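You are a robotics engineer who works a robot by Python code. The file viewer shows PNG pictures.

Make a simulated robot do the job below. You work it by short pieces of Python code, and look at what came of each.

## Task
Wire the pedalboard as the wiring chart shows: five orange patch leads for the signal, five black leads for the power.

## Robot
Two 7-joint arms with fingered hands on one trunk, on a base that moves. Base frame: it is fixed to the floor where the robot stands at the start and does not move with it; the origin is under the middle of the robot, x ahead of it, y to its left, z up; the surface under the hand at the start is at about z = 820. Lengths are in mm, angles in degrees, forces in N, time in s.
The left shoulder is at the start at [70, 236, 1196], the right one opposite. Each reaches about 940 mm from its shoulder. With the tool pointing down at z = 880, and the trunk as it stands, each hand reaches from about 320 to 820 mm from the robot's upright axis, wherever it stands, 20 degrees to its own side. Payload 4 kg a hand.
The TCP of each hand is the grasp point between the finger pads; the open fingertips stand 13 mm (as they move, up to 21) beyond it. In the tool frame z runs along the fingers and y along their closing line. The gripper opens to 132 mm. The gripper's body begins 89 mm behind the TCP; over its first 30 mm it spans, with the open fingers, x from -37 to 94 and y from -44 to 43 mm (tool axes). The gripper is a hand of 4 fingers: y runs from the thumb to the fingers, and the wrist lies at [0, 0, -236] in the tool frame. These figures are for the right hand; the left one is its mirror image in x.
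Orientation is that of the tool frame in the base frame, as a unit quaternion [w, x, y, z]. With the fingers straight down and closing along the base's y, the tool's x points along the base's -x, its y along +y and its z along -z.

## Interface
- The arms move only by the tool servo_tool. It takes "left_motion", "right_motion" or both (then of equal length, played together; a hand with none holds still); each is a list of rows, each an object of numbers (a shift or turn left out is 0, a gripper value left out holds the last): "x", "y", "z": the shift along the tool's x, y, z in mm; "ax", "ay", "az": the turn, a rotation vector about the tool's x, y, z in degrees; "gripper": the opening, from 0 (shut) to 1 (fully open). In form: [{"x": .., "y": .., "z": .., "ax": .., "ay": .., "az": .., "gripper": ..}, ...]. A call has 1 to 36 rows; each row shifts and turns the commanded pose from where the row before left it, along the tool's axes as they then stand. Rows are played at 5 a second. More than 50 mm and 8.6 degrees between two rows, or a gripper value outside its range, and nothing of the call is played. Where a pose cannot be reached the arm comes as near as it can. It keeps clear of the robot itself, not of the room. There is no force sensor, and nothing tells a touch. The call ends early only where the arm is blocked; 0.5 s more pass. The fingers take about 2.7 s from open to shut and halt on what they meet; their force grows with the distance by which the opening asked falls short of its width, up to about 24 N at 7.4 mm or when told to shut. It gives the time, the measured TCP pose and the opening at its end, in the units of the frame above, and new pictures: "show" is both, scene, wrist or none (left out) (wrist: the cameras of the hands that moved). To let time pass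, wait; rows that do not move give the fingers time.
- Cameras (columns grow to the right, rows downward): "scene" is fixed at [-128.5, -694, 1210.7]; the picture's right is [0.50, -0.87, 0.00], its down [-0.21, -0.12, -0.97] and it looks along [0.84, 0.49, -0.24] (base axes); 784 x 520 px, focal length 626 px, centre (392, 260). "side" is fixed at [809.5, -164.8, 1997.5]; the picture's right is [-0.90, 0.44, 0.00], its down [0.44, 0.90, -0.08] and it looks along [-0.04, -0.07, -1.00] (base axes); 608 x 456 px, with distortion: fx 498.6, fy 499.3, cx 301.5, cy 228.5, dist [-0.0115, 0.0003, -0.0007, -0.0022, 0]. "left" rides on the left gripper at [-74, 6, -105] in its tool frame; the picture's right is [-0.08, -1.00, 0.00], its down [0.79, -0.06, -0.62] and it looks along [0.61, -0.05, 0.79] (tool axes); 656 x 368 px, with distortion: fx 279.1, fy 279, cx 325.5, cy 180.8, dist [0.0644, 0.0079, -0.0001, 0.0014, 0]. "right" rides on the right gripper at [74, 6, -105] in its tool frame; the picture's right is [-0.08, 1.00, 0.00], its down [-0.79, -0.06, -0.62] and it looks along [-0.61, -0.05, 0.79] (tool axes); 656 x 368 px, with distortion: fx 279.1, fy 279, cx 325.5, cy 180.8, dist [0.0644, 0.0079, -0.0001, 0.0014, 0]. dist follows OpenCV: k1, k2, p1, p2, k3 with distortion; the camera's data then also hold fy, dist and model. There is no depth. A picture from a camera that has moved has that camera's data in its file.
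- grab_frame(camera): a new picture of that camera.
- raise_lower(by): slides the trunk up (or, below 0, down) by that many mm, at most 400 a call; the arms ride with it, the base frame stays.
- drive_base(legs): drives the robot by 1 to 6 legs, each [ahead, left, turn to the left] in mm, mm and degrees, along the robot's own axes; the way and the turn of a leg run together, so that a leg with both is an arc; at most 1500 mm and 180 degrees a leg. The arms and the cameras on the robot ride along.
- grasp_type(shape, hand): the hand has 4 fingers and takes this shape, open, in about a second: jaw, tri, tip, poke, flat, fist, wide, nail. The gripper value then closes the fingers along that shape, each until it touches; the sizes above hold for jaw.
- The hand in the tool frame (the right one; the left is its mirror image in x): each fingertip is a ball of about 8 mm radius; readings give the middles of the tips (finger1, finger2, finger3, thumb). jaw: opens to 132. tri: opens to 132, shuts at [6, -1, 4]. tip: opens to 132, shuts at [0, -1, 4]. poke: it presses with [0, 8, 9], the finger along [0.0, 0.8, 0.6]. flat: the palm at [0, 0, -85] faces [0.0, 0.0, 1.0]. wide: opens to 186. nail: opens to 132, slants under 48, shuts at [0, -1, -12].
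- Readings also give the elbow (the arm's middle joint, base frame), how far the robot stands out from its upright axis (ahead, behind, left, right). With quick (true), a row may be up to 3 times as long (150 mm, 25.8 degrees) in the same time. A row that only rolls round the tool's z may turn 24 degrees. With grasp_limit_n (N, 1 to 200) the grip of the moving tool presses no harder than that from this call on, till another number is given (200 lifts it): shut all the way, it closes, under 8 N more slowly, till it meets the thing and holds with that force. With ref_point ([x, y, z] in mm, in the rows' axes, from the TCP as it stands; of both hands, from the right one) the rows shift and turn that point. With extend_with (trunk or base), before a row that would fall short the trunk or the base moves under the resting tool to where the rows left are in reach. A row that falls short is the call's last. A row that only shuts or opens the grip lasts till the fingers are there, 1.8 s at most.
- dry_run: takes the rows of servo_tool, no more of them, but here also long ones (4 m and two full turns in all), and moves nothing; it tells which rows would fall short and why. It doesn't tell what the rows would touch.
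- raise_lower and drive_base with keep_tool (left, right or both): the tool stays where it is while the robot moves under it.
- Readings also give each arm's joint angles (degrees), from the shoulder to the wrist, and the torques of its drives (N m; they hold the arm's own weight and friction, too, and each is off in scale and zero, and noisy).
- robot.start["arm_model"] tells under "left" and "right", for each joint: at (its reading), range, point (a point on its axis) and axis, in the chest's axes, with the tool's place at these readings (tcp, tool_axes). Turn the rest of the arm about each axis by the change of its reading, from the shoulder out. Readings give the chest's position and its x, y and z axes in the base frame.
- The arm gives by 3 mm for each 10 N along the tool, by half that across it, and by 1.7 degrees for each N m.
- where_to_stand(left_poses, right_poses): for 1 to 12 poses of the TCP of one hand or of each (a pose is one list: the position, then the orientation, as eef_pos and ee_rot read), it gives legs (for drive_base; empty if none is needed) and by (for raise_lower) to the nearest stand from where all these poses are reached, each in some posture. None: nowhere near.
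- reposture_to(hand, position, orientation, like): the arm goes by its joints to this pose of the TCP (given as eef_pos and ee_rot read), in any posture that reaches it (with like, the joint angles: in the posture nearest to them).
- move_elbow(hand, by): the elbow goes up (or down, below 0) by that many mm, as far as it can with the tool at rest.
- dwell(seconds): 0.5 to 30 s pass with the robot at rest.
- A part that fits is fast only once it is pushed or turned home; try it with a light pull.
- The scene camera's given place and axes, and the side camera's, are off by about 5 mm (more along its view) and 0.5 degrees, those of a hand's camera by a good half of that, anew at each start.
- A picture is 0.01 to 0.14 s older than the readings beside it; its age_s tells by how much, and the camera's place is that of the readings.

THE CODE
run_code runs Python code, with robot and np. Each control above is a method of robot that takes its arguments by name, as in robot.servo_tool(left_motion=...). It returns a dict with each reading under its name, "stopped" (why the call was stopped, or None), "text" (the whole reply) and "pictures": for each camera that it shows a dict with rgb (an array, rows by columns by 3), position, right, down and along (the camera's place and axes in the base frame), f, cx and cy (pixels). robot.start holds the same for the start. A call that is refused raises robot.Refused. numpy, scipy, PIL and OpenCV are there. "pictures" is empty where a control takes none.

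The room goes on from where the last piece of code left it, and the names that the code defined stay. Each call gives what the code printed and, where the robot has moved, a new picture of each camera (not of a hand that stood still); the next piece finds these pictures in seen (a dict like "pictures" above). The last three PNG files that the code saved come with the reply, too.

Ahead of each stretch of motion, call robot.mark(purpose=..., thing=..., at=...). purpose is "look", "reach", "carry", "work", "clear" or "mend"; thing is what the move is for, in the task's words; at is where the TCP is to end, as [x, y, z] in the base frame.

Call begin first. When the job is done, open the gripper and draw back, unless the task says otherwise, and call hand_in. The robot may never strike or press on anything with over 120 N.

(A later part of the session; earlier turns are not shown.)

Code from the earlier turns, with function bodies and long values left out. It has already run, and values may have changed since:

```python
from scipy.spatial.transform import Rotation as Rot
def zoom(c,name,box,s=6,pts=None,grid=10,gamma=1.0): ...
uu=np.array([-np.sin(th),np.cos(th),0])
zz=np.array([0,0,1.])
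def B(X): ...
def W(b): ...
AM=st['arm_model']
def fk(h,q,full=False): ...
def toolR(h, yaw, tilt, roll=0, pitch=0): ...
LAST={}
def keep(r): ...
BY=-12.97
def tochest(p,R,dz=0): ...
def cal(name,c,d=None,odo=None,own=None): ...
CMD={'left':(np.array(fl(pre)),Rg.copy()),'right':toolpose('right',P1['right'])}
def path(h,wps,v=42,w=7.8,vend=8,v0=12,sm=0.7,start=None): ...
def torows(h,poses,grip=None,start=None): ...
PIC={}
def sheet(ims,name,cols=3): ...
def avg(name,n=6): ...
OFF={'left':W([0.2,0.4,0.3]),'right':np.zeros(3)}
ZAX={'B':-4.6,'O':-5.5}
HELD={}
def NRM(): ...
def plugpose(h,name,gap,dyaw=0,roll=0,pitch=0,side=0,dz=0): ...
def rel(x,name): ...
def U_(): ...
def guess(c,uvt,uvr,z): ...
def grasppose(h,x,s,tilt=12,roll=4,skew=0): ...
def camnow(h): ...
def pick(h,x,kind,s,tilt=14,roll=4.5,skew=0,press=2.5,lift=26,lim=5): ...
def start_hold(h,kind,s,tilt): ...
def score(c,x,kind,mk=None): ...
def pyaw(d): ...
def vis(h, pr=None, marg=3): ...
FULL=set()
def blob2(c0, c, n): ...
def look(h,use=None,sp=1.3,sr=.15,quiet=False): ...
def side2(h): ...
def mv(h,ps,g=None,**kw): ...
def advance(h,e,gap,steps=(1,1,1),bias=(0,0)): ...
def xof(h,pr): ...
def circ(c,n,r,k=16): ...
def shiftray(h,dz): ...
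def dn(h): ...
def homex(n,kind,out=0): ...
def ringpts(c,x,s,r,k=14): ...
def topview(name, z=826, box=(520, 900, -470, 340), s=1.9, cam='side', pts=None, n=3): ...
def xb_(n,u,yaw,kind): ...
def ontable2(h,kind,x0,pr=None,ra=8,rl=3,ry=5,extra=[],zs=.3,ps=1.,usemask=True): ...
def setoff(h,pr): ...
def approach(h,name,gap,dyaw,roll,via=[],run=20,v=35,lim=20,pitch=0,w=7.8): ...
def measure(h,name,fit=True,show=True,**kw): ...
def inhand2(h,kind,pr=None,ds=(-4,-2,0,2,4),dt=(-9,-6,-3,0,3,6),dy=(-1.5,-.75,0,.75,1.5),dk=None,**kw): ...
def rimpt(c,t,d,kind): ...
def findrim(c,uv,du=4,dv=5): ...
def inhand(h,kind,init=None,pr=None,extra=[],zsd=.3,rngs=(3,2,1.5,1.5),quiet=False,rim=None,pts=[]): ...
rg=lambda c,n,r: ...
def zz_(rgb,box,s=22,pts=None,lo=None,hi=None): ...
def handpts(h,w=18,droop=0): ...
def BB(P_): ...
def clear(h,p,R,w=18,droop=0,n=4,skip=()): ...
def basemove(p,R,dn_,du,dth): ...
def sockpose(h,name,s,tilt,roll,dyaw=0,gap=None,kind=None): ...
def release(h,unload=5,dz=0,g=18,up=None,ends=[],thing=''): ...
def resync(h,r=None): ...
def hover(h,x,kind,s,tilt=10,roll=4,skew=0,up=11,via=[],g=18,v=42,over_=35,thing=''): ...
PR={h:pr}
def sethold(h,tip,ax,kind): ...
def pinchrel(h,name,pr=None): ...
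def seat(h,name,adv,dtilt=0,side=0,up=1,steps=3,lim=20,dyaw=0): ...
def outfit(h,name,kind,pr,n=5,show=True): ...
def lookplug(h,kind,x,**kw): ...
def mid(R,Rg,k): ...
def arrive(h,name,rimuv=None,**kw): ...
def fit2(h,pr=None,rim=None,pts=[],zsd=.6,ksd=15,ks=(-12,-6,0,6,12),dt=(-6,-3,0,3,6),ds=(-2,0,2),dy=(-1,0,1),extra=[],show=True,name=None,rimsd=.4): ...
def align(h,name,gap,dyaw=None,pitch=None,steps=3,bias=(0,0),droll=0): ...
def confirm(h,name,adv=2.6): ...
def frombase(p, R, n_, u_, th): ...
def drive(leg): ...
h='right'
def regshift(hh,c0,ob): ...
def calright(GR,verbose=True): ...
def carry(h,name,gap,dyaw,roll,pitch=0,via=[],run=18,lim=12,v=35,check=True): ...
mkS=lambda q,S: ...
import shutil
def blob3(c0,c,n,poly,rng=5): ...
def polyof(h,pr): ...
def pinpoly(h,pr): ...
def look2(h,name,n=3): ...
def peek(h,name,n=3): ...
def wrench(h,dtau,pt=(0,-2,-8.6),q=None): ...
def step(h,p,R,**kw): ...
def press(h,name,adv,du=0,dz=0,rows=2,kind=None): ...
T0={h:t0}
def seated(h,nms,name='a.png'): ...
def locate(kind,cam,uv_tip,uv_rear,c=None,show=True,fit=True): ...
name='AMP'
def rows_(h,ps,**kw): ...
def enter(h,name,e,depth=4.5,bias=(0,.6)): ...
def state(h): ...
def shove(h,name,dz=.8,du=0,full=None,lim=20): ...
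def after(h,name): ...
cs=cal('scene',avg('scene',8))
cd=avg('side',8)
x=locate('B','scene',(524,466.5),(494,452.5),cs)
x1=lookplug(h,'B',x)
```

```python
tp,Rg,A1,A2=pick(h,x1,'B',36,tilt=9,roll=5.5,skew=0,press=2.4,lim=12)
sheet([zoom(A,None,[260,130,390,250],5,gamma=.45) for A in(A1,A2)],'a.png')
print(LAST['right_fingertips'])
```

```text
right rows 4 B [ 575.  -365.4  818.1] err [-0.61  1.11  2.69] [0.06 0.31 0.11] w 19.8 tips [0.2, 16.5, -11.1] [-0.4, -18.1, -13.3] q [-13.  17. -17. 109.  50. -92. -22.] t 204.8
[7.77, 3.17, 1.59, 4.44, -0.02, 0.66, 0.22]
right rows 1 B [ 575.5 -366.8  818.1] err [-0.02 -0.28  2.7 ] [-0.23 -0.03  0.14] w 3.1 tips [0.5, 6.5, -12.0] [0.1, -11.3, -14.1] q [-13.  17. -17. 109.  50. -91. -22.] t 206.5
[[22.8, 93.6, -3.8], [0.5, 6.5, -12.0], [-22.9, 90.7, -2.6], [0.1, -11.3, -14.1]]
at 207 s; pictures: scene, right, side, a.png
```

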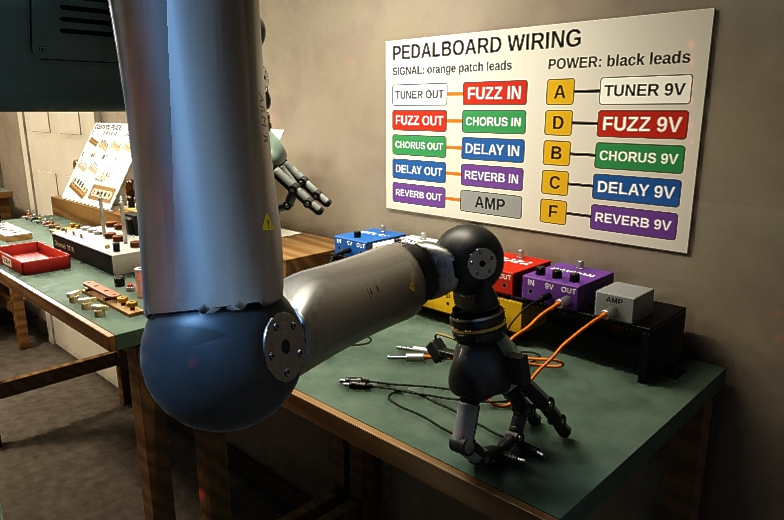

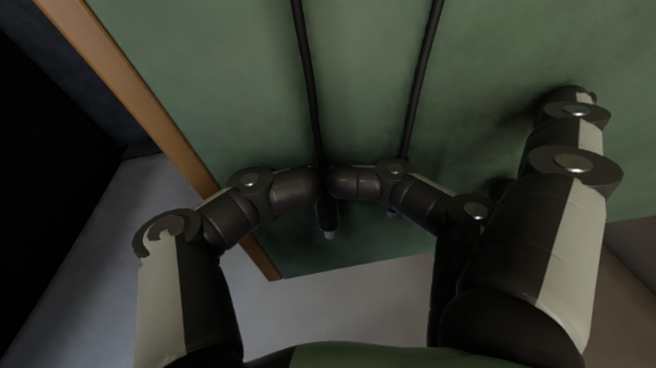

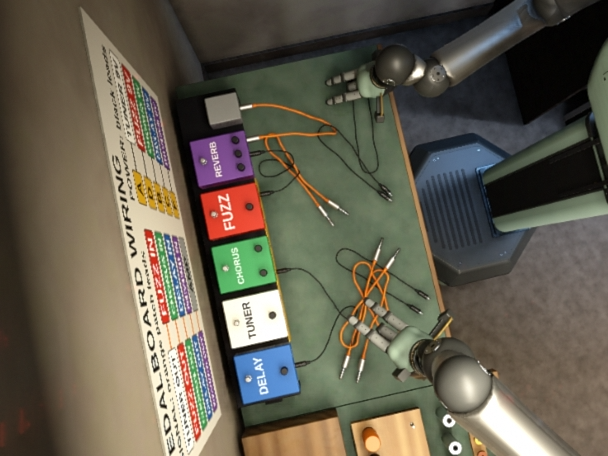

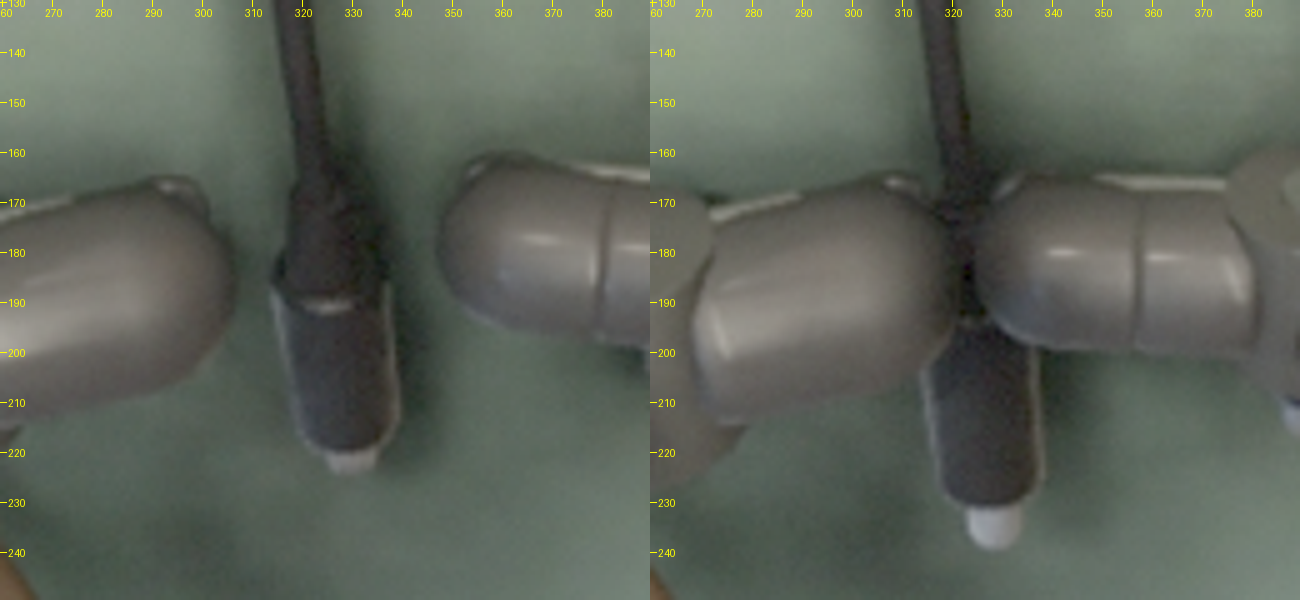

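```python
name='D';ZAX['B']=-7.5;start_hold(h,'B',37.5,-4);q=np.array(LAST[h+'_eef_pos']);OFF[h]=q-CMD[h][0]+W(np.array([0,3.,0]));PR[h]=(CMD[h][0]+OFF[h],CMD[h][1])
PIC[h]=avg(h,3);x=fit2(h,rim=(325,194.2),ks=(-2,0,2),dt=(-4,-2,0,2,4),zsd=.5)
OFF[h]=W(np.array([-.5,2.5,1]))
for roll in(4,8,12):
    for dy in(3,5):
        p_,R_=sockpose(h,'D',37,11,roll,dy);print(roll,dy,clear(h,p_,R_,0,2,n=3),clear(h,p_,R_,0,1,n=2))
```

```text
fit tip [ 568.6 -399.5  833.1] yaw -98.3 pitch 13.0 [] sd [0.2 0.5 0.4 0.6 0.5] [(84, 0.18)]
 in hand: tip [-39.6  -1.8 -10.4] s 39.7 axis [-1.5 -7.5] tilt -4.2 skew -0.4 priors [-0.   0.3 -0.  -0.1]
4 3 [(('supply', 'idleF'), -0.4), (('deck', 'idleF'), 2.7), (('pedals', 'palm'), 3.1)] [(('supply', 'idleF'), 1.4), (('pedals', 'palm'), 3.1)]
4 5 [(('pedals', 'palm'), 1.8), (('supply', 'idleF'), 2.5), (('deck', 'idleF'), 5.2)] [(('pedals', 'palm'), 1.8), (('supply', 'idleF'), 4.6)]
8 3 [(('supply', 'idleF'), -0.4), (('deck', 'idleF'), 2.1), (('pedals', 'palm'), 2.8)] [(('supply', 'idleF'), 1.3), (('deck', 'idleF'), 2.6)]
8 5 [(('pedals', 'palm'), 1.2), (('supply', 'idleF'), 2.4), (('deck', 'idleF'), 4.6)] [(('pedals', 'palm'), 1.2), (('supply', 'idleF'), 4.5)]
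12 3 [(('supply', 'idleF'), -0.4), (('deck', 'idleF'), 1.3), (('pedals', 'palm'), 2.5)] [(('supply', 'idleF'), 1.3), (('deck', 'idleF'), 2.0)]
12 5 [(('pedals', 'palm'), 0.8), (('supply', 'idleF'), 2.4), (('knobs', 'box'), 2.8)] [(('pedals', 'palm'), 0.8), (('knobs', 'box'), 2.8)]
at 207 s; pictures: a.png
```

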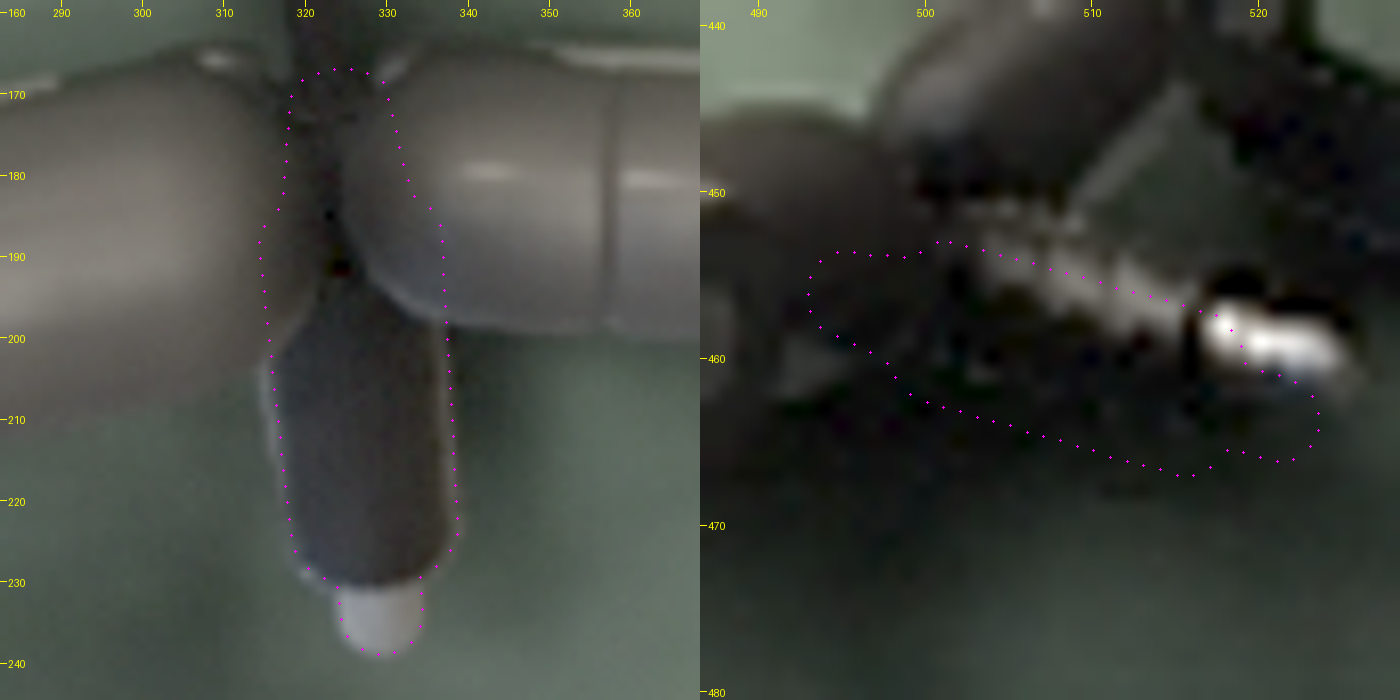

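```python
robot.mark(purpose='carry',thing='black power lead to supply socket D',at=plugpose(h,name,14,3.5,6,11)[0].tolist())
b=B(CMD[h][0])
r=carry(h,name,14,3.5,6,11,via=[(b[0],b[1]+3,b[2]+28,0),(595,-255,905,.3),(745,-70,890,.9)])
if r: pr,x=arrive(h,name)
```

```text
clearance at home [(('knobs', 'box'), -6.0), (('pedals', 'palm'), -2.9), (('deck', 'idleF'), 6.1), (('supply', 'idleF'), 6.4)]
right hand would fall short: row 14, 15, 16, 17, 18 (row 14: the arm would meet the robot's body; short by 22.0 mm and 4.0 degrees; another posture of the arm reaches the last pose; with extend_with the robot looks for a place from which the rows are in reach)
right fingertips at the last pose, as now bent (base frame): [[792.0, -138.0, 859.0], [801.0, -226.0, 861.0], [837.0, -150.0, 861.0], [798.0, -244.0, 861.0]]
at 207 s; pictures: scene, side
```

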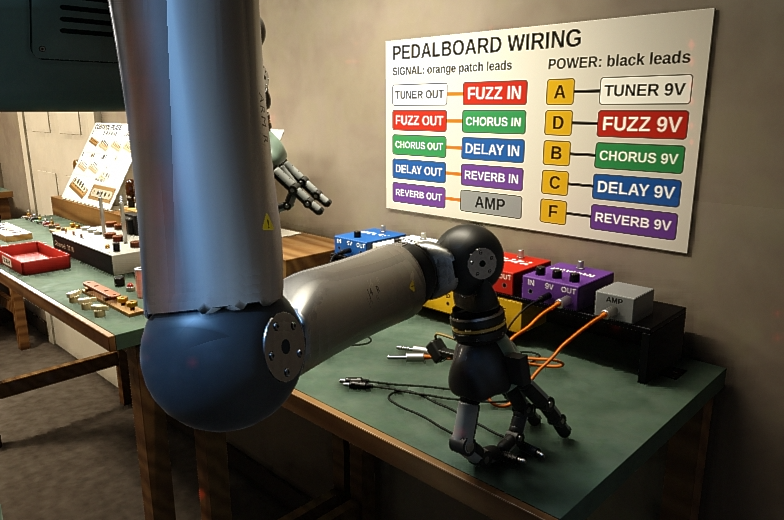

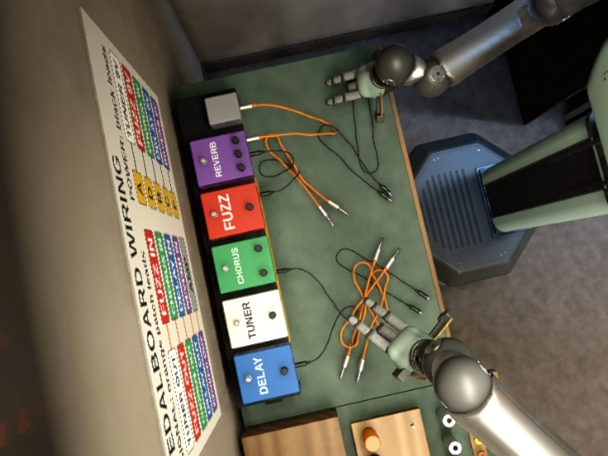

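```python
p,R=CMD[h];tp,Rg=plugpose(h,name,14,3.5,6,11)
r=mv(h,path(h,[(p+28*zz+3*uu,R),(W(np.array([590.,-285,900])),mid(R,Rg,.25))],v=35,v0=7,vend=10))
print(B(np.array(LAST['right_elbow'])))
r=keep(robot.move_elbow(hand='right',by=170));print(r['stopped'],r['right_joint angles'],B(np.array(r['right_elbow'])),B(np.array(r['right_eef_pos'])),r['clock'])
r=carry(h,name,14,3.5,6,11,via=[(745,-70,890,.87)])
if r: pr,x=arrive(h,name)
```

```text
right rows 6 B [ 587.  -284.1  902.3] err [-2.96  0.88  2.34] [-0.11  0.12 -0.02] w 1.5 tips [-1.0, 6.6, -10.8] [0.4, -11.1, -13.4] q [  -6.   27.  -32.  123.   41. -104.  -21.] t 208.2
[ 268.59479023 -435.93813627 1076.8       ]
None [16.7, 39.6, -64.8, 119.7, 83.3, -111.8, -35.2] [ 367.34390827 -492.21043575 1122.1       ] [ 589.4890525 -285.3751513  901.       ] 209.5
 clearance at home [(('knobs', 'box'), -6.0), (('pedals', 'palm'), -2.9), (('deck', 'idleF'), 6.1), (('supply', 'idleF'), 6.4)]
right hand would fall short: row 10, 11, 12, 13, 14 (row 10: the arm would meet the robot's body; short by 25.0 mm and 4.0 degrees; another posture of the arm reaches the last pose; with extend_with the robot looks for a place from which the rows are in reach)
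right fingertips at the last pose, as now bent (base frame): [[791.0, -150.0, 851.0], [801.0, -226.0, 860.0], [836.0, -157.0, 856.0], [798.0, -244.0, 860.0]]
at 210 s; pictures: scene, right, side
```

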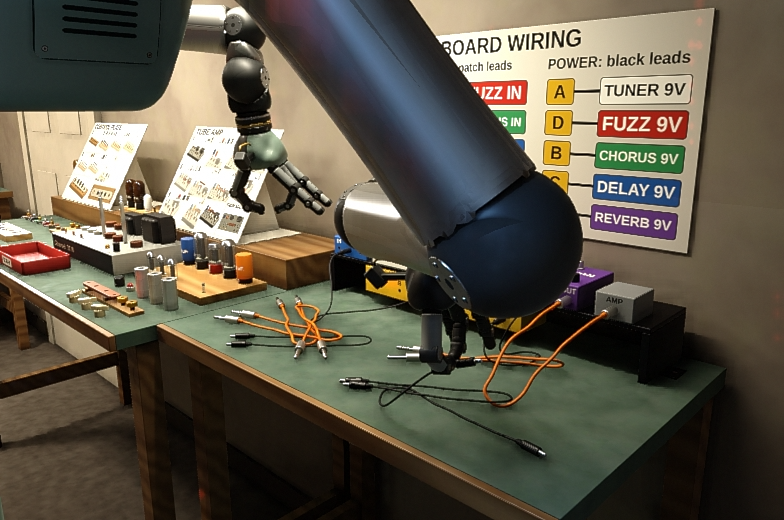

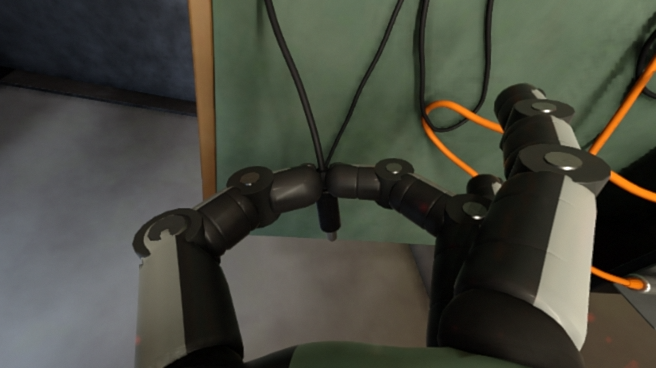

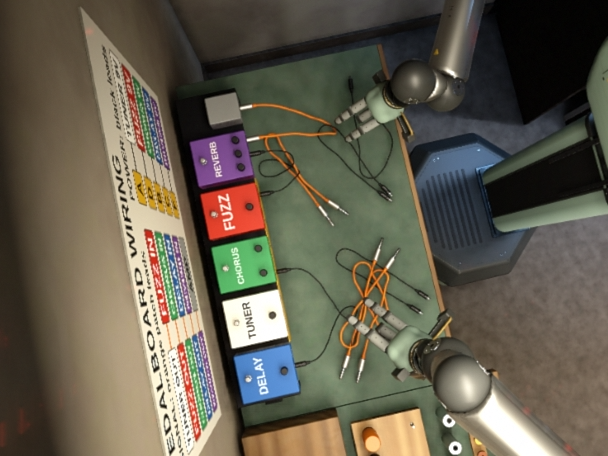

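```python
def swivel(h,p,R,q0,dz=0,sg=1,n=60,stepd=3.):
    pc,Rc=tochest(p,R,dz);q=np.array(q0,float);rg_=np.array(AM[h]['range']);out=[];v0=None
    def J_(q):
        P_,R_,pts,axs=fk(h,q,True);return np.r_[(pc-P_)/300,Rot.from_matrix(Rc@R_.T).as_rotvec()],np.vstack([np.cross(axs,P_-pts).T/300,axs.T]),pts
    for i in range(n):
        for _ in range(40 if i==0 else 4):
            e,J,pts=J_(q);dq=np.linalg.pinv(J)@e;q=q+np.degrees(dq*min(1,.2/max(np.abs(dq).max(),1e-9)))
        e,J,pts=J_(q);out.append((q.copy(),pts[3].copy(),np.min(np.minimum(q-rg_[:,0],rg_[:,1]-q)),np.linalg.norm(e)))
        v=np.linalg.svd(J)[2][-1];v=v*np.sign(v@v0) if v0 is not None else v*np.sign(-v[2])*sg;v0=v;q=q+stepd*v
    return out
q0=LAST['right_joint angles'];p,R=CMD[h];tp,Rg=plugpose(h,name,14,3.5,6,11)
for P_,k in[((700,-170,880),.6),((745,-130,880),.8),((780,-90,875),.95)]:
    o=swivel(h,W(np.array(P_,float)),mid(R,Rg,k),[20,0,0,80,0,-90,-60],n=70);print(P_)
    for a in o[::7]: print('   ',a[0].round(),a[1].round(),round(a[2]),round(a[3],4))
    ps=path(h,[(W(np.array(P_,float)),mid(R,Rg,k))]);print(robot.dry_run(right_motion=torows(h,ps))['text'][:200])
```

```text
(700, -170, 880)
    [  4.   1. -19. 102.   4. -96. -49.] [ 121. -228. -344.] 19 0.0
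    [  5.   3. -24. 101.  20. -97. -60.] [ 128. -238. -343.] 18 0.0
    [  8.   4. -29. 100.  37. -97. -71.] [ 140. -245. -340.] 18 0.0
    [ 11.   6. -34.  98.  53. -99. -83.] [ 156. -252. -336.] 16 0.0
    [  14.    7.  -40.   95.   70. -101.  -94.] [ 176. -258. -329.] 14 0.0
    [  19.    9.  -46.   92.   85. -105. -103.] [ 202. -268. -319.] -1 0.0
    [  26.   12.  -56.   88.   99. -112. -109.] [ 232. -284. -302.] -15 0.0
    [  33.   16.  -69.   85.  110. -121. -110.] [ 265. -302. -278.] -26 0.0
    [  42.   18.  -82.   83.  118. -131. -107.] [ 296. -313. -249.] -34 0.0
    [  50.   19.  -96.   80.  126. -140. -103.] [ 325. -316. -218.] -42 0.0
every row is in reach
right fingertips at the last pose, as now bent (base frame): [[677.0, -246.0, 882.0], [647.0, -317.0, 891.0], [712.0, -275.0, 887.0], [635.0, -331.0, 891.0]]
(745, -130, 880)
    [ 12.  -5. -16.  91.  -3. -94. -59.] [ 166. -194. -331.] 18 0.0
    [ 12.  -5. -20.  90.  13. -94. -72.] [ 168. -197. -331.] 18 0.0
    [ 13.  -4. -24.  89.  30. -95. -84.] [ 175. -198. -328.] 19 0.0
    [ 15.  -4. -28.  87.  46. -95. -97.] [ 186. -196. -325.] 19 0.0
    [  18.   -4.  -31.   84.   62.  -96. -109.] [ 199. -193. -319.] 19 0.0
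    [  21.   -5.  -33.   80.   77.  -96. -123.] [ 215. -187. -311.] 7 0.0
    [  24.   -6.  -34.   75.   92.  -97. -136.] [ 231. -179. -301.] -8 0.0
    [  28.   -7.  -35.   70.  106. -100. -149.] [ 249. -175. -290.] -22 0.0
    [  32.   -1.  -48.   67.  112. -111. -146.] [ 270. -204. -281.] -28 0.0
    [  38.    4.  -61.   65.  117. -124. -141.] [ 292. -229. -265.] -33 0.0
every row is in reach
right fingertips at the last pose, as now bent (base frame): [[709.0, -211.0, 883.0], [698.0, -288.0, 891.0], [751.0, -230.0, 887.0], [691.0, -304.0, 891.0]]
(780, -90, 875)
    [ 19.  -9. -15.  79.  -8. -91. -66.] [ 206. -170. -312.] 14 0.0
    [ 19. -10. -18.  79.   9. -91. -79.] [ 205. -167. -312.] 13 0.0
    [ 20. -10. -21.  78.  25. -91. -92.] [ 208. -161. -309.] 13 0.0
    [  21.  -12.  -22.   75.   40.  -90. -106.] [ 215. -153. -304.] 11 0.0
    [  23.  -14.  -23.   72.   55.  -89. -120.] [ 224. -140. -296.] 9 0.0
    [  25.  -17.  -20.   68.   68.  -86. -134.] [ 233. -122. -284.] 6 0.0
    [  27.  -22.  -12.   64.   78.  -79. -148.] [ 240.  -96. -268.] 1 0.0
    [  30.  -29.   -0.   63.   81.  -69. -159.] [ 244.  -67. -248.] -6 0.0
    [  33.  -35.   14.   63.   81.  -58. -168.] [ 247.  -40. -225.] -12 0.0
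    [  37.  -41.   29.   64.   79.  -47. -174.] [ 252.  -18. -199.] -18 0.0
every row is in reach
right fingertips at the last pose, as now bent (base frame): [[736.0, -180.0, 878.0], [740.0, -257.0, 886.0], [780.0, -190.0, 882.0], [736.0, -274.0, 886.0]]
at 210 s; pictures: scene, side
```

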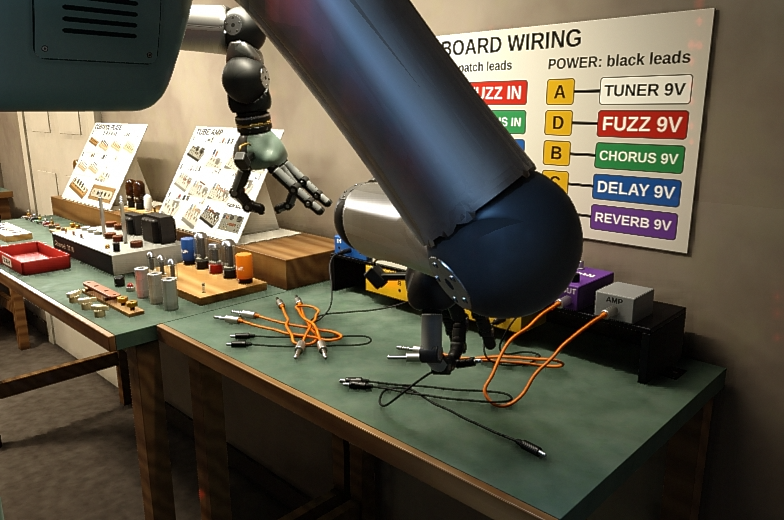

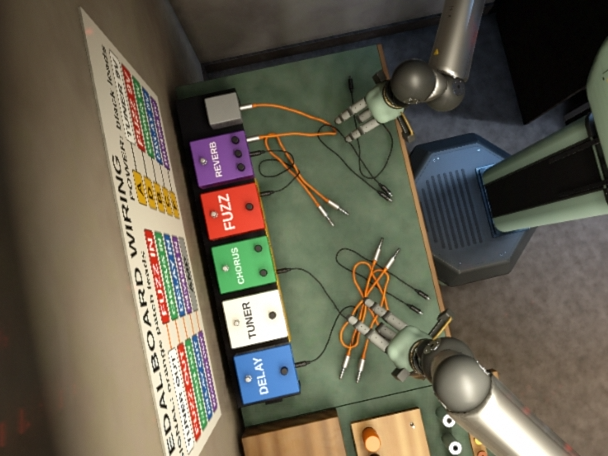

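```python
for P_,k in[((745,-130,880),.8)]:
    o=swivel(h,W(np.array(P_,float)),mid(R,Rg,k),[20,0,0,80,0,-90,-60],n=110,sg=-1);print(P_)
    for a in o[::7]: print('   ',a[0].round(),a[1].round(),round(a[2]),round(a[3],4))
o=swivel(h,*CMD[h],q0,n=130,sg=-1);print('now')
for a in o[::9]: print('   ',a[0].round(),a[1].round(),round(a[2]),round(a[3],4))
for du in(60,90,120):
    ps=path(h,[(W(np.array([745.,-70-du,890])),mid(R,Rg,.87)),(tp-18*NRM()-du*uu,Rg),(tp+26*NRM()-du*uu,Rg)]);print(du,robot.dry_run(right_motion=torows(h,ps))['text'][:150])
```

```text
(745, -130, 880)
    [ 12.  -5. -16.  91.  -3. -94. -59.] [ 166. -194. -331.] 18 0.0
    [ 12.  -6. -12.  90. -20. -95. -47.] [ 168. -189. -330.] 17 0.0
    [ 13.  -8.  -8.  89. -36. -95. -35.] [ 175. -184. -327.] 15 0.0
    [ 15.  -9.  -4.  86. -52. -95. -22.] [ 186. -180. -322.] 14 0.0
    [ 18. -10.  -1.  83. -67. -96.  -9.] [ 200. -176. -316.] 13 0.0
    [ 21. -11.   2.  78. -83. -97.   4.] [ 217. -172. -307.] 1 0.0
    [ 24. -11.   4.  73. -97. -98.  18.] [ 235. -170. -297.] -13 0.0
    [  27.  -15.   10.   69. -109. -103.   26.] [ 246. -153. -286.] -25 0.0
    [  28.  -22.   24.   66. -114. -116.   21.] [ 247. -118. -273.] -30 0.0
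    [  31.  -28.   38.   64. -118. -127.   16.] [ 253.  -89. -255.] -34 0.0
    [  36.  -33.   53.   62. -123. -138.   11.] [ 262.  -67. -234.] -39 0.0
    [  42.  -36.   68.   60. -128. -149.    6.] [ 275.  -54. -212.] -44 0.0
    [  49.  -38.   84.   57. -132. -159.    0.] [ 289.  -47. -191.] -48 0.0
    [  55.  -38.   99.   55. -137. -168.   -5.] [ 305.  -48. -171.] -53 0.0
    [  61.  -36.  114.   52. -143. -177.  -12.] [ 321.  -54. -154.] -62 0.0
    [  66.  -33.  129.   49. -149. -186.  -20.] [ 336.  -66. -141.] -71 0.0
now
    [  16.   39.  -64.  119.   84. -112.  -37.] [ 161. -432. -271.] 0 0.0
    [   5.   34.  -49.  121.   67. -108.  -32.] [ 114. -412. -296.] 7 0.0
    [  -4.   28.  -35.  122.   48. -105.  -25.] [  72. -384. -314.] 10 0.0
    [ -10.   21.  -24.  123.   27. -103.  -16.] [  39. -349. -328.] 12 0.0
    [ -13.   13.  -14.  124.    5. -102.   -6.] [  19. -307. -337.] 13 0.0
    [ -14.    5.   -4.  124.  -16. -102.    3.] [  11. -262. -343.] 13 0.0
    [ -13.   -4.    5.  123.  -38. -104.   12.] [  17. -213. -344.] 11 0.0
    [ -10.  -14.   15.  121.  -59. -106.   21.] [  37. -161. -339.] 9 0.0
    [  -5.  -23.   26.  119.  -80. -111.   27.] [  69. -109. -325.] 0 0.0
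    [   4.  -33.   40.  117.  -97. -116.   31.] [ 110.  -62. -299.] -13 0.0
    [  15.  -41.   57.  115. -112. -123.   31.] [ 156.  -27. -265.] -28 0.0
    [  28.  -45.   76.  114. -123. -129.   29.] [ 200.   -9. -229.] -39 0.0
    [  43.  -46.   95.  113. -133. -134.   26.] [ 242.   -4. -193.] -49 0.0
    [  57.  -44.  115.  111. -143. -139.   21.] [ 284.  -13. -157.] -59 0.0
    [  69.  -38.  134.  110. -153. -144.   15.] [ 327.  -38. -121.] -69 0.0
60 every row is in reach
right fingertips at the last pose, as now bent (base frame): [[803.0, -215.0, 851.0], [812.0, -291.0, 860.0], [848.0, -222.0, 85
90 every row is in reach
right fingertips at the last pose, as now bent (base frame): [[796.0, -244.0, 851.0], [806.0, -320.0, 859.0], [841.0, -251.0, 85
120 every row is in reach
right fingertips at the last pose, as now bent (base frame): [[789.0, -273.0, 851.0], [799.0, -349.0, 860.0], [834.0, -280.0, 85
at 210 s; pictures: scene, side
```

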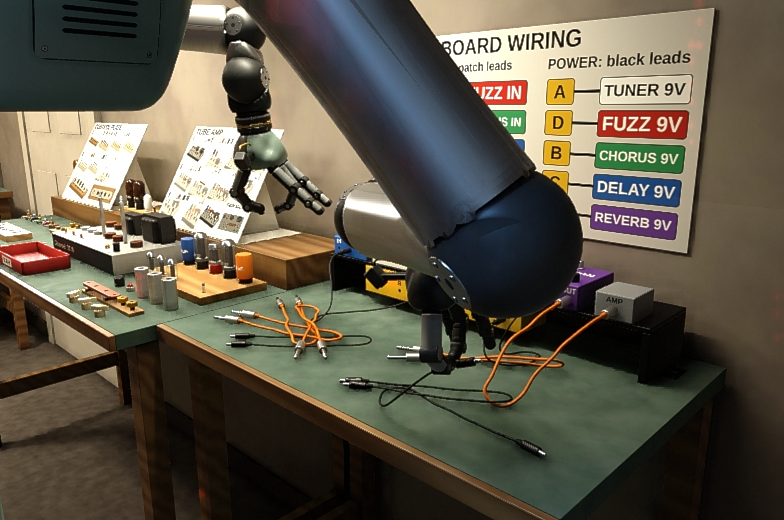

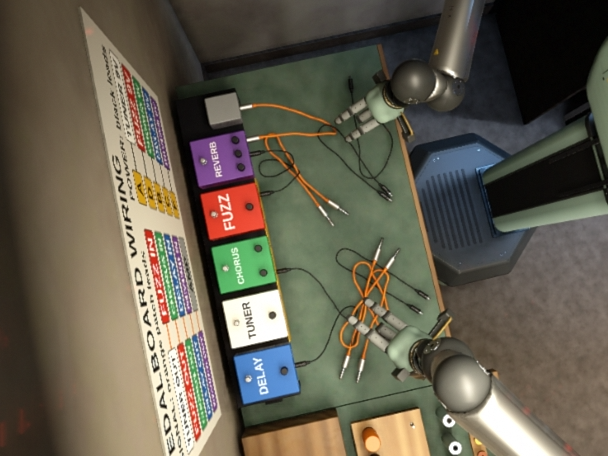

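```python
r=drive([0,80,0])
OFF[h]=W(np.array([0,2.5,0]))
r=carry(h,name,14,3.5,6,11,via=[(745,-70,890,.87)])
if r: pr,x=arrive(h,name)
```

```text
left [ 689.  289. 1020.]
right [ 589. -204.  902.]
None base [201.8  19.3   0. ] -0.22999999999999865 211.2
 clearance at home [(('knobs', 'box'), -6.0), (('pedals', 'palm'), -2.9), (('deck', 'idleF'), 6.1), (('supply', 'idleF'), 6.4)]
right rows 14 B [830.4 -48.1 849. ] err [-1.54 -1.25 -0.23] [ 0.18  0.22 -0.23] w 0.0 tips [0.6, 7.3, -10.4] [-0.4, -11.0, -11.9] q [ 26.  -9.  -8.  65.  -7. -84. -76.] t 215.9
 reg d [-0.46 -0.92 -0.92] [ 0.    0.01 -0.01] res [('D', 0.0)]
 rim [326.1 194.2] [322.  195.1] 6
 gap,side,up [14.44 -0.93 -0.92] yaw 3.5 pitch 11.0
at 216 s; pictures: scene, right, left, side, a.png
```

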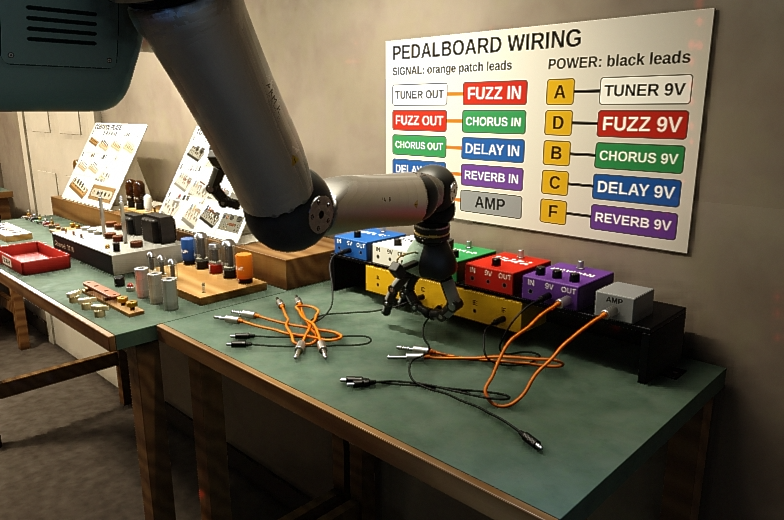

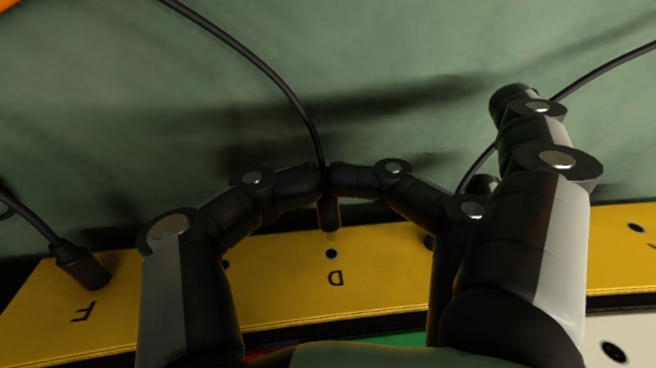

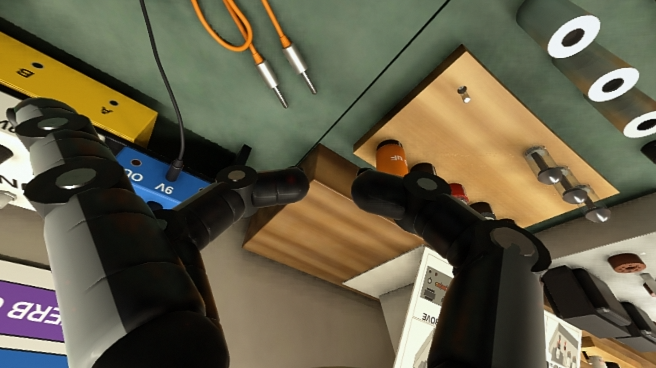

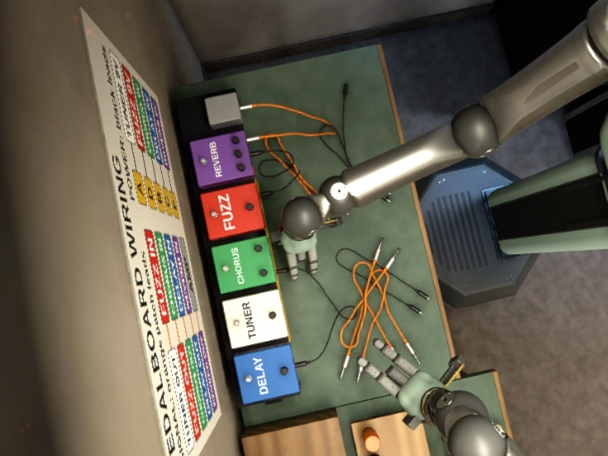

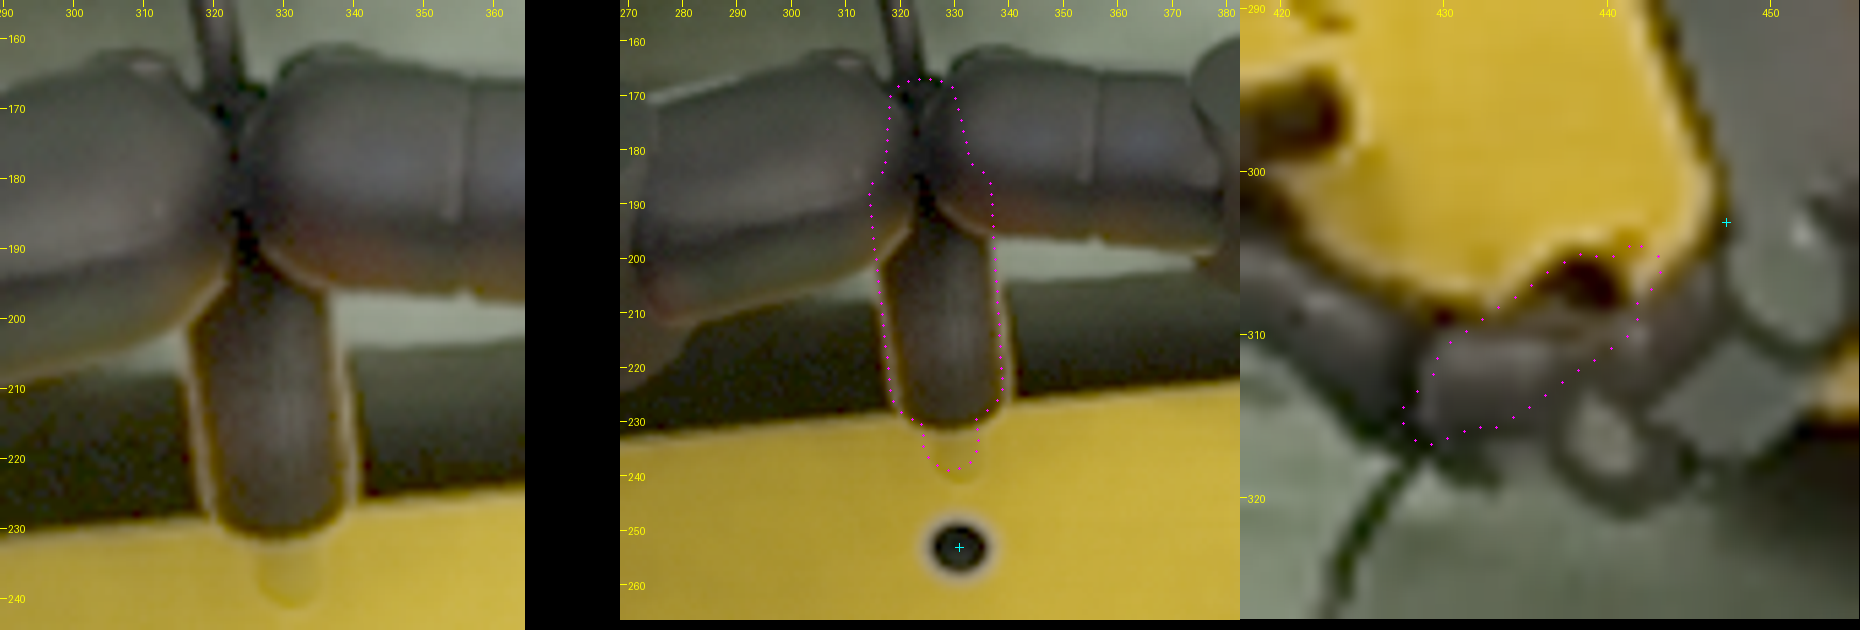

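```python
x=fit2(h,rim=(325,193.8),ks=(0,1),dt=(-3,-2,-1,0),ds=(-1,0,1),dy=(0,),zsd=.4,name=name);shutil.copy('a.png','b.png')
ps,cl=align(h,name,3.5,3,None,4,bias=(0,.2))
r=mv(h,ps);pr,x,e=peek(h,name)
```

```text
fit tip [868.9 -45.8 865.3] yaw 3.3 pitch 14.3 [] sd [0.4 0.2 0.4 0.7 0.7] [(92, 0.28)]
 in hand: tip [-39.1  -1.6 -12.6] s 39.5 axis [-1.9 -7.5] tilt -7.4 skew 0.5 priors [-0.  -0.2  0.  -0. ]
 gap,side,up [15.15 -1.    1.2 ] yaw 4.1 pitch 14.3
 clearance at home [(('knobs', 'box'), -7.7), (('pedals', 'palm'), -2.8), (('C', 'idleF'), 2.4), (('supply', 'idleF'), 2.5)]
right rows 4 B [842.8 -45.2 848.3] err [-0.79  0.05 -0.01] [ 0.11  0.26 -0.01] w 0.0 tips [0.6, 7.3, -10.4] [-0.2, -10.9, -12.5] q [ 29.  -9.  -8.  61.  -6. -83. -75.] t 217.1
 no sockets seen
 target (array([-3.1, -1.4]), 0.0887732635274577, 27, 0.97)
 reg d [0.4  1.54 0.79] [-0.01 -0.01  0.02] res [('D', 0.0), ('D', 0.0), ('D', 0.0)]
 gap,side,up [3.12 1.57 1.  ] yaw 3.0 pitch 14.3 pinch [41.3 -0.5 -8.7] [26.67, -4.29, -0.61, 6.97, -0.13, 0.22, 0.08]
at 217 s; pictures: scene, right, side, b.png, a.png
```

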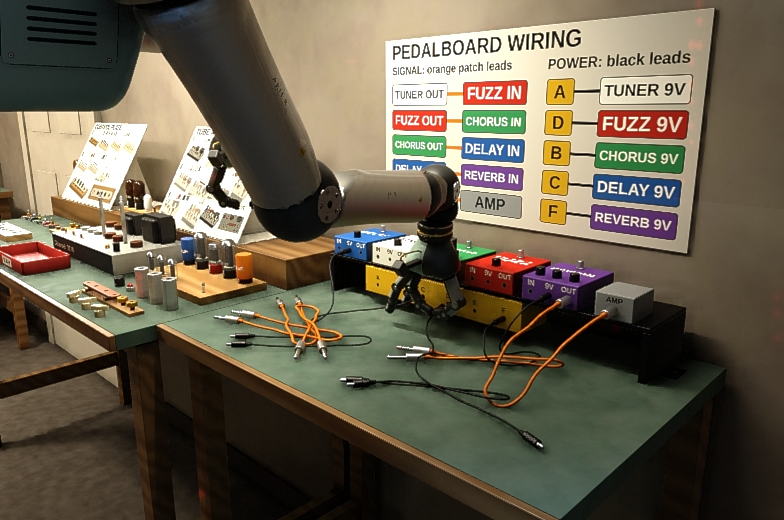

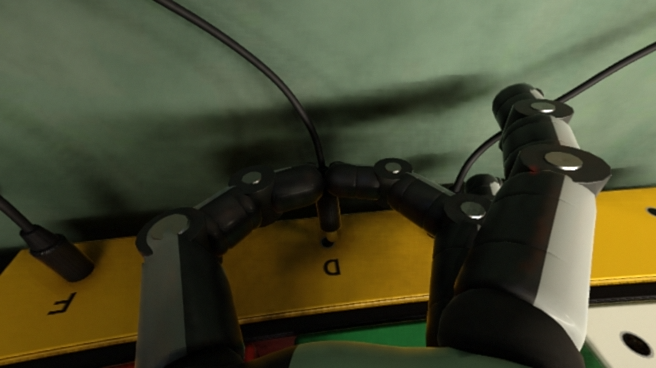

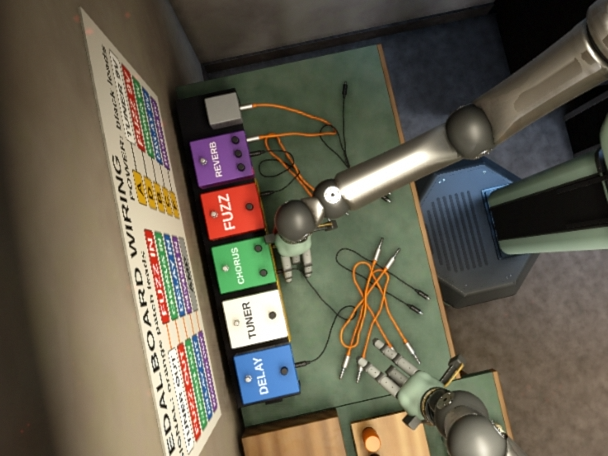

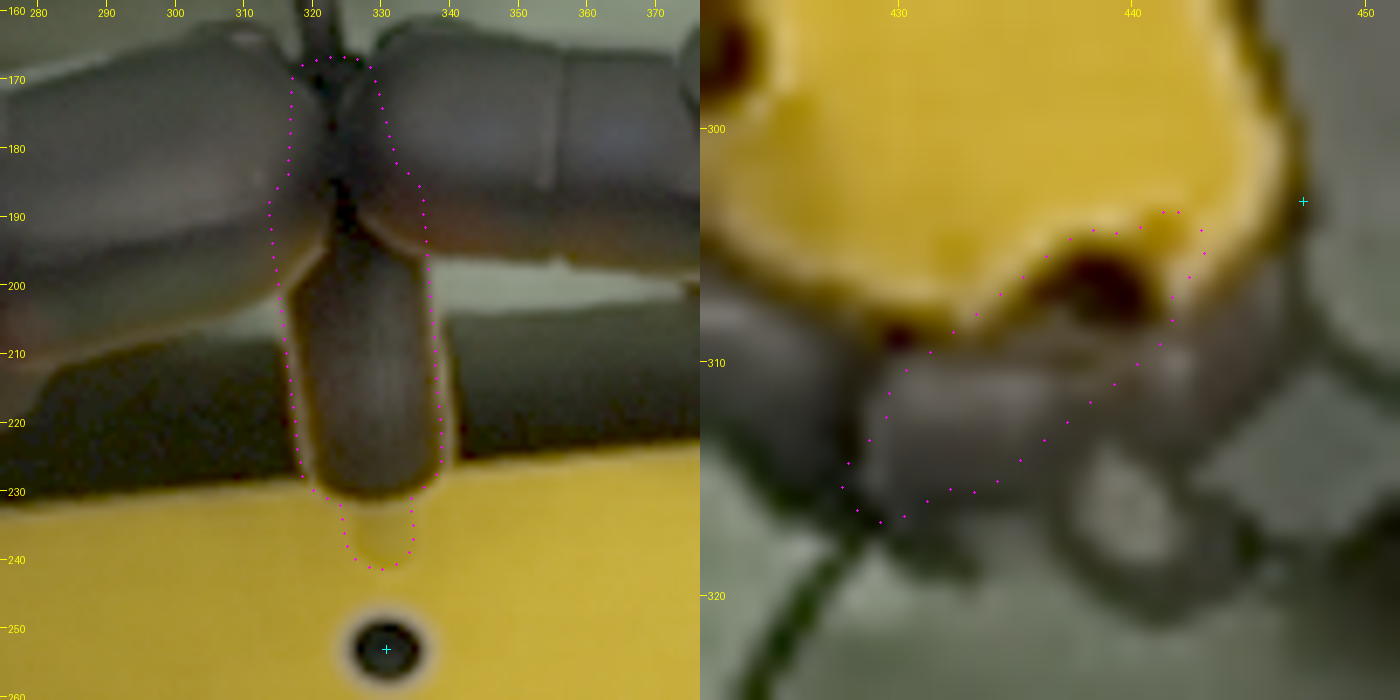

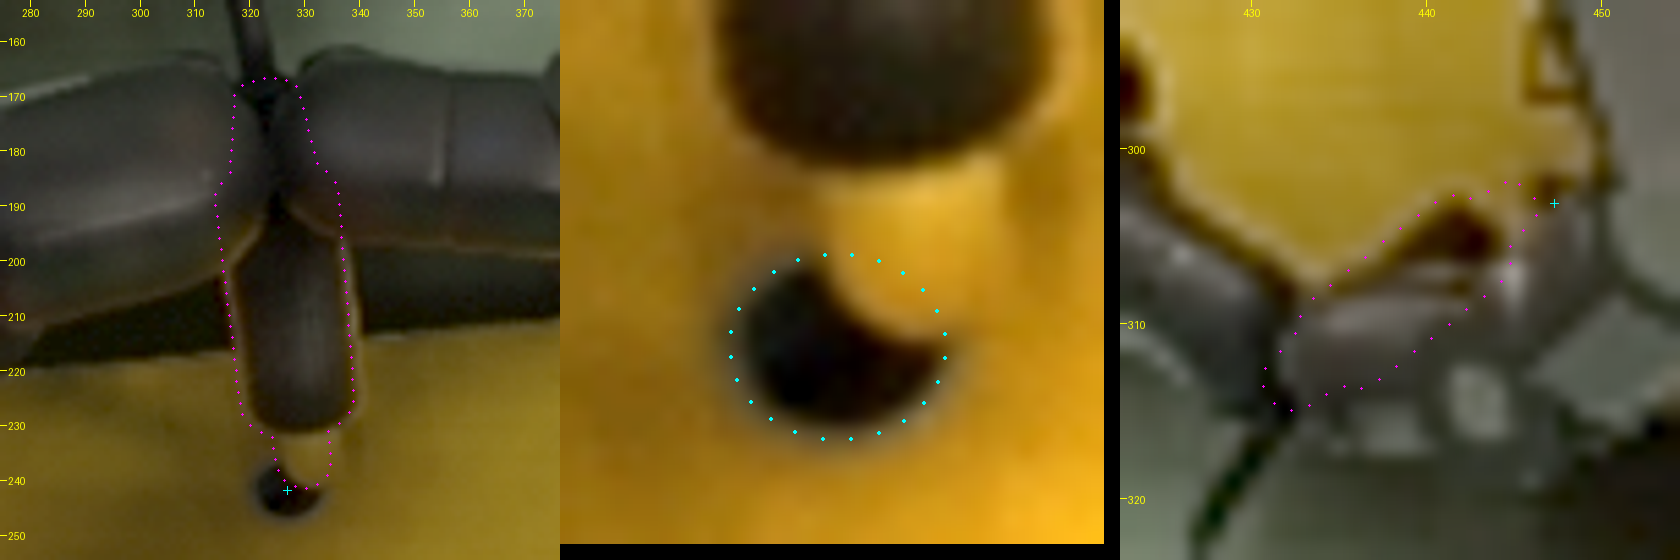

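```python
t_=HELD[h][0]+[-1.0,.85,.85];sethold(h,t_,[-1.6,-6.8],'B');x=xof(h,PR[h]);print(rel(x,name))
T0[h]=np.array(LAST[h+'_joint torques'])
ps,cl=align(h,name,1.5,None,x[4]+2.5,3,bias=(0,0))
r=mv(h,ps);pr,x,e=peek(h,name)
```

```text
[2.09315615 2.56307486 0.36526843]
 clearance at home [(('knobs', 'box'), -2.6), (('C', 'idleF'), 1.2), (('pedals', 'palm'), 1.3), (('supply', 'idleF'), 3.1)]
right rows 3 B [843.3 -47.  845.5] err [-1.65  0.83 -0.79] [-0.09  0.33  0.13] w 0.0 tips [0.6, 7.3, -10.4] [-0.2, -10.9, -12.5] q [ 27.  -8. -10.  63.  -6. -81. -75.] t 218.0
 no sockets seen
 target (array([1. , 0.3]), 0.07160320435222853, 22, 0.96)
 reg d [-0.07 -0.49 -0.2 ] [ 0.    0.   -0.01] res [('D', 0.0), ('D', 0.0), ('D', 0.0)]
 gap,side,up [ 1.56 -0.52 -0.21] yaw 3.8 pitch 16.5 pinch [ 40.2  -3.1 -11.7] [26.12, -3.86, -0.74, 6.02, -0.08, 0.25, 0.08]
at 218 s; pictures: scene, right, side, a.png
```

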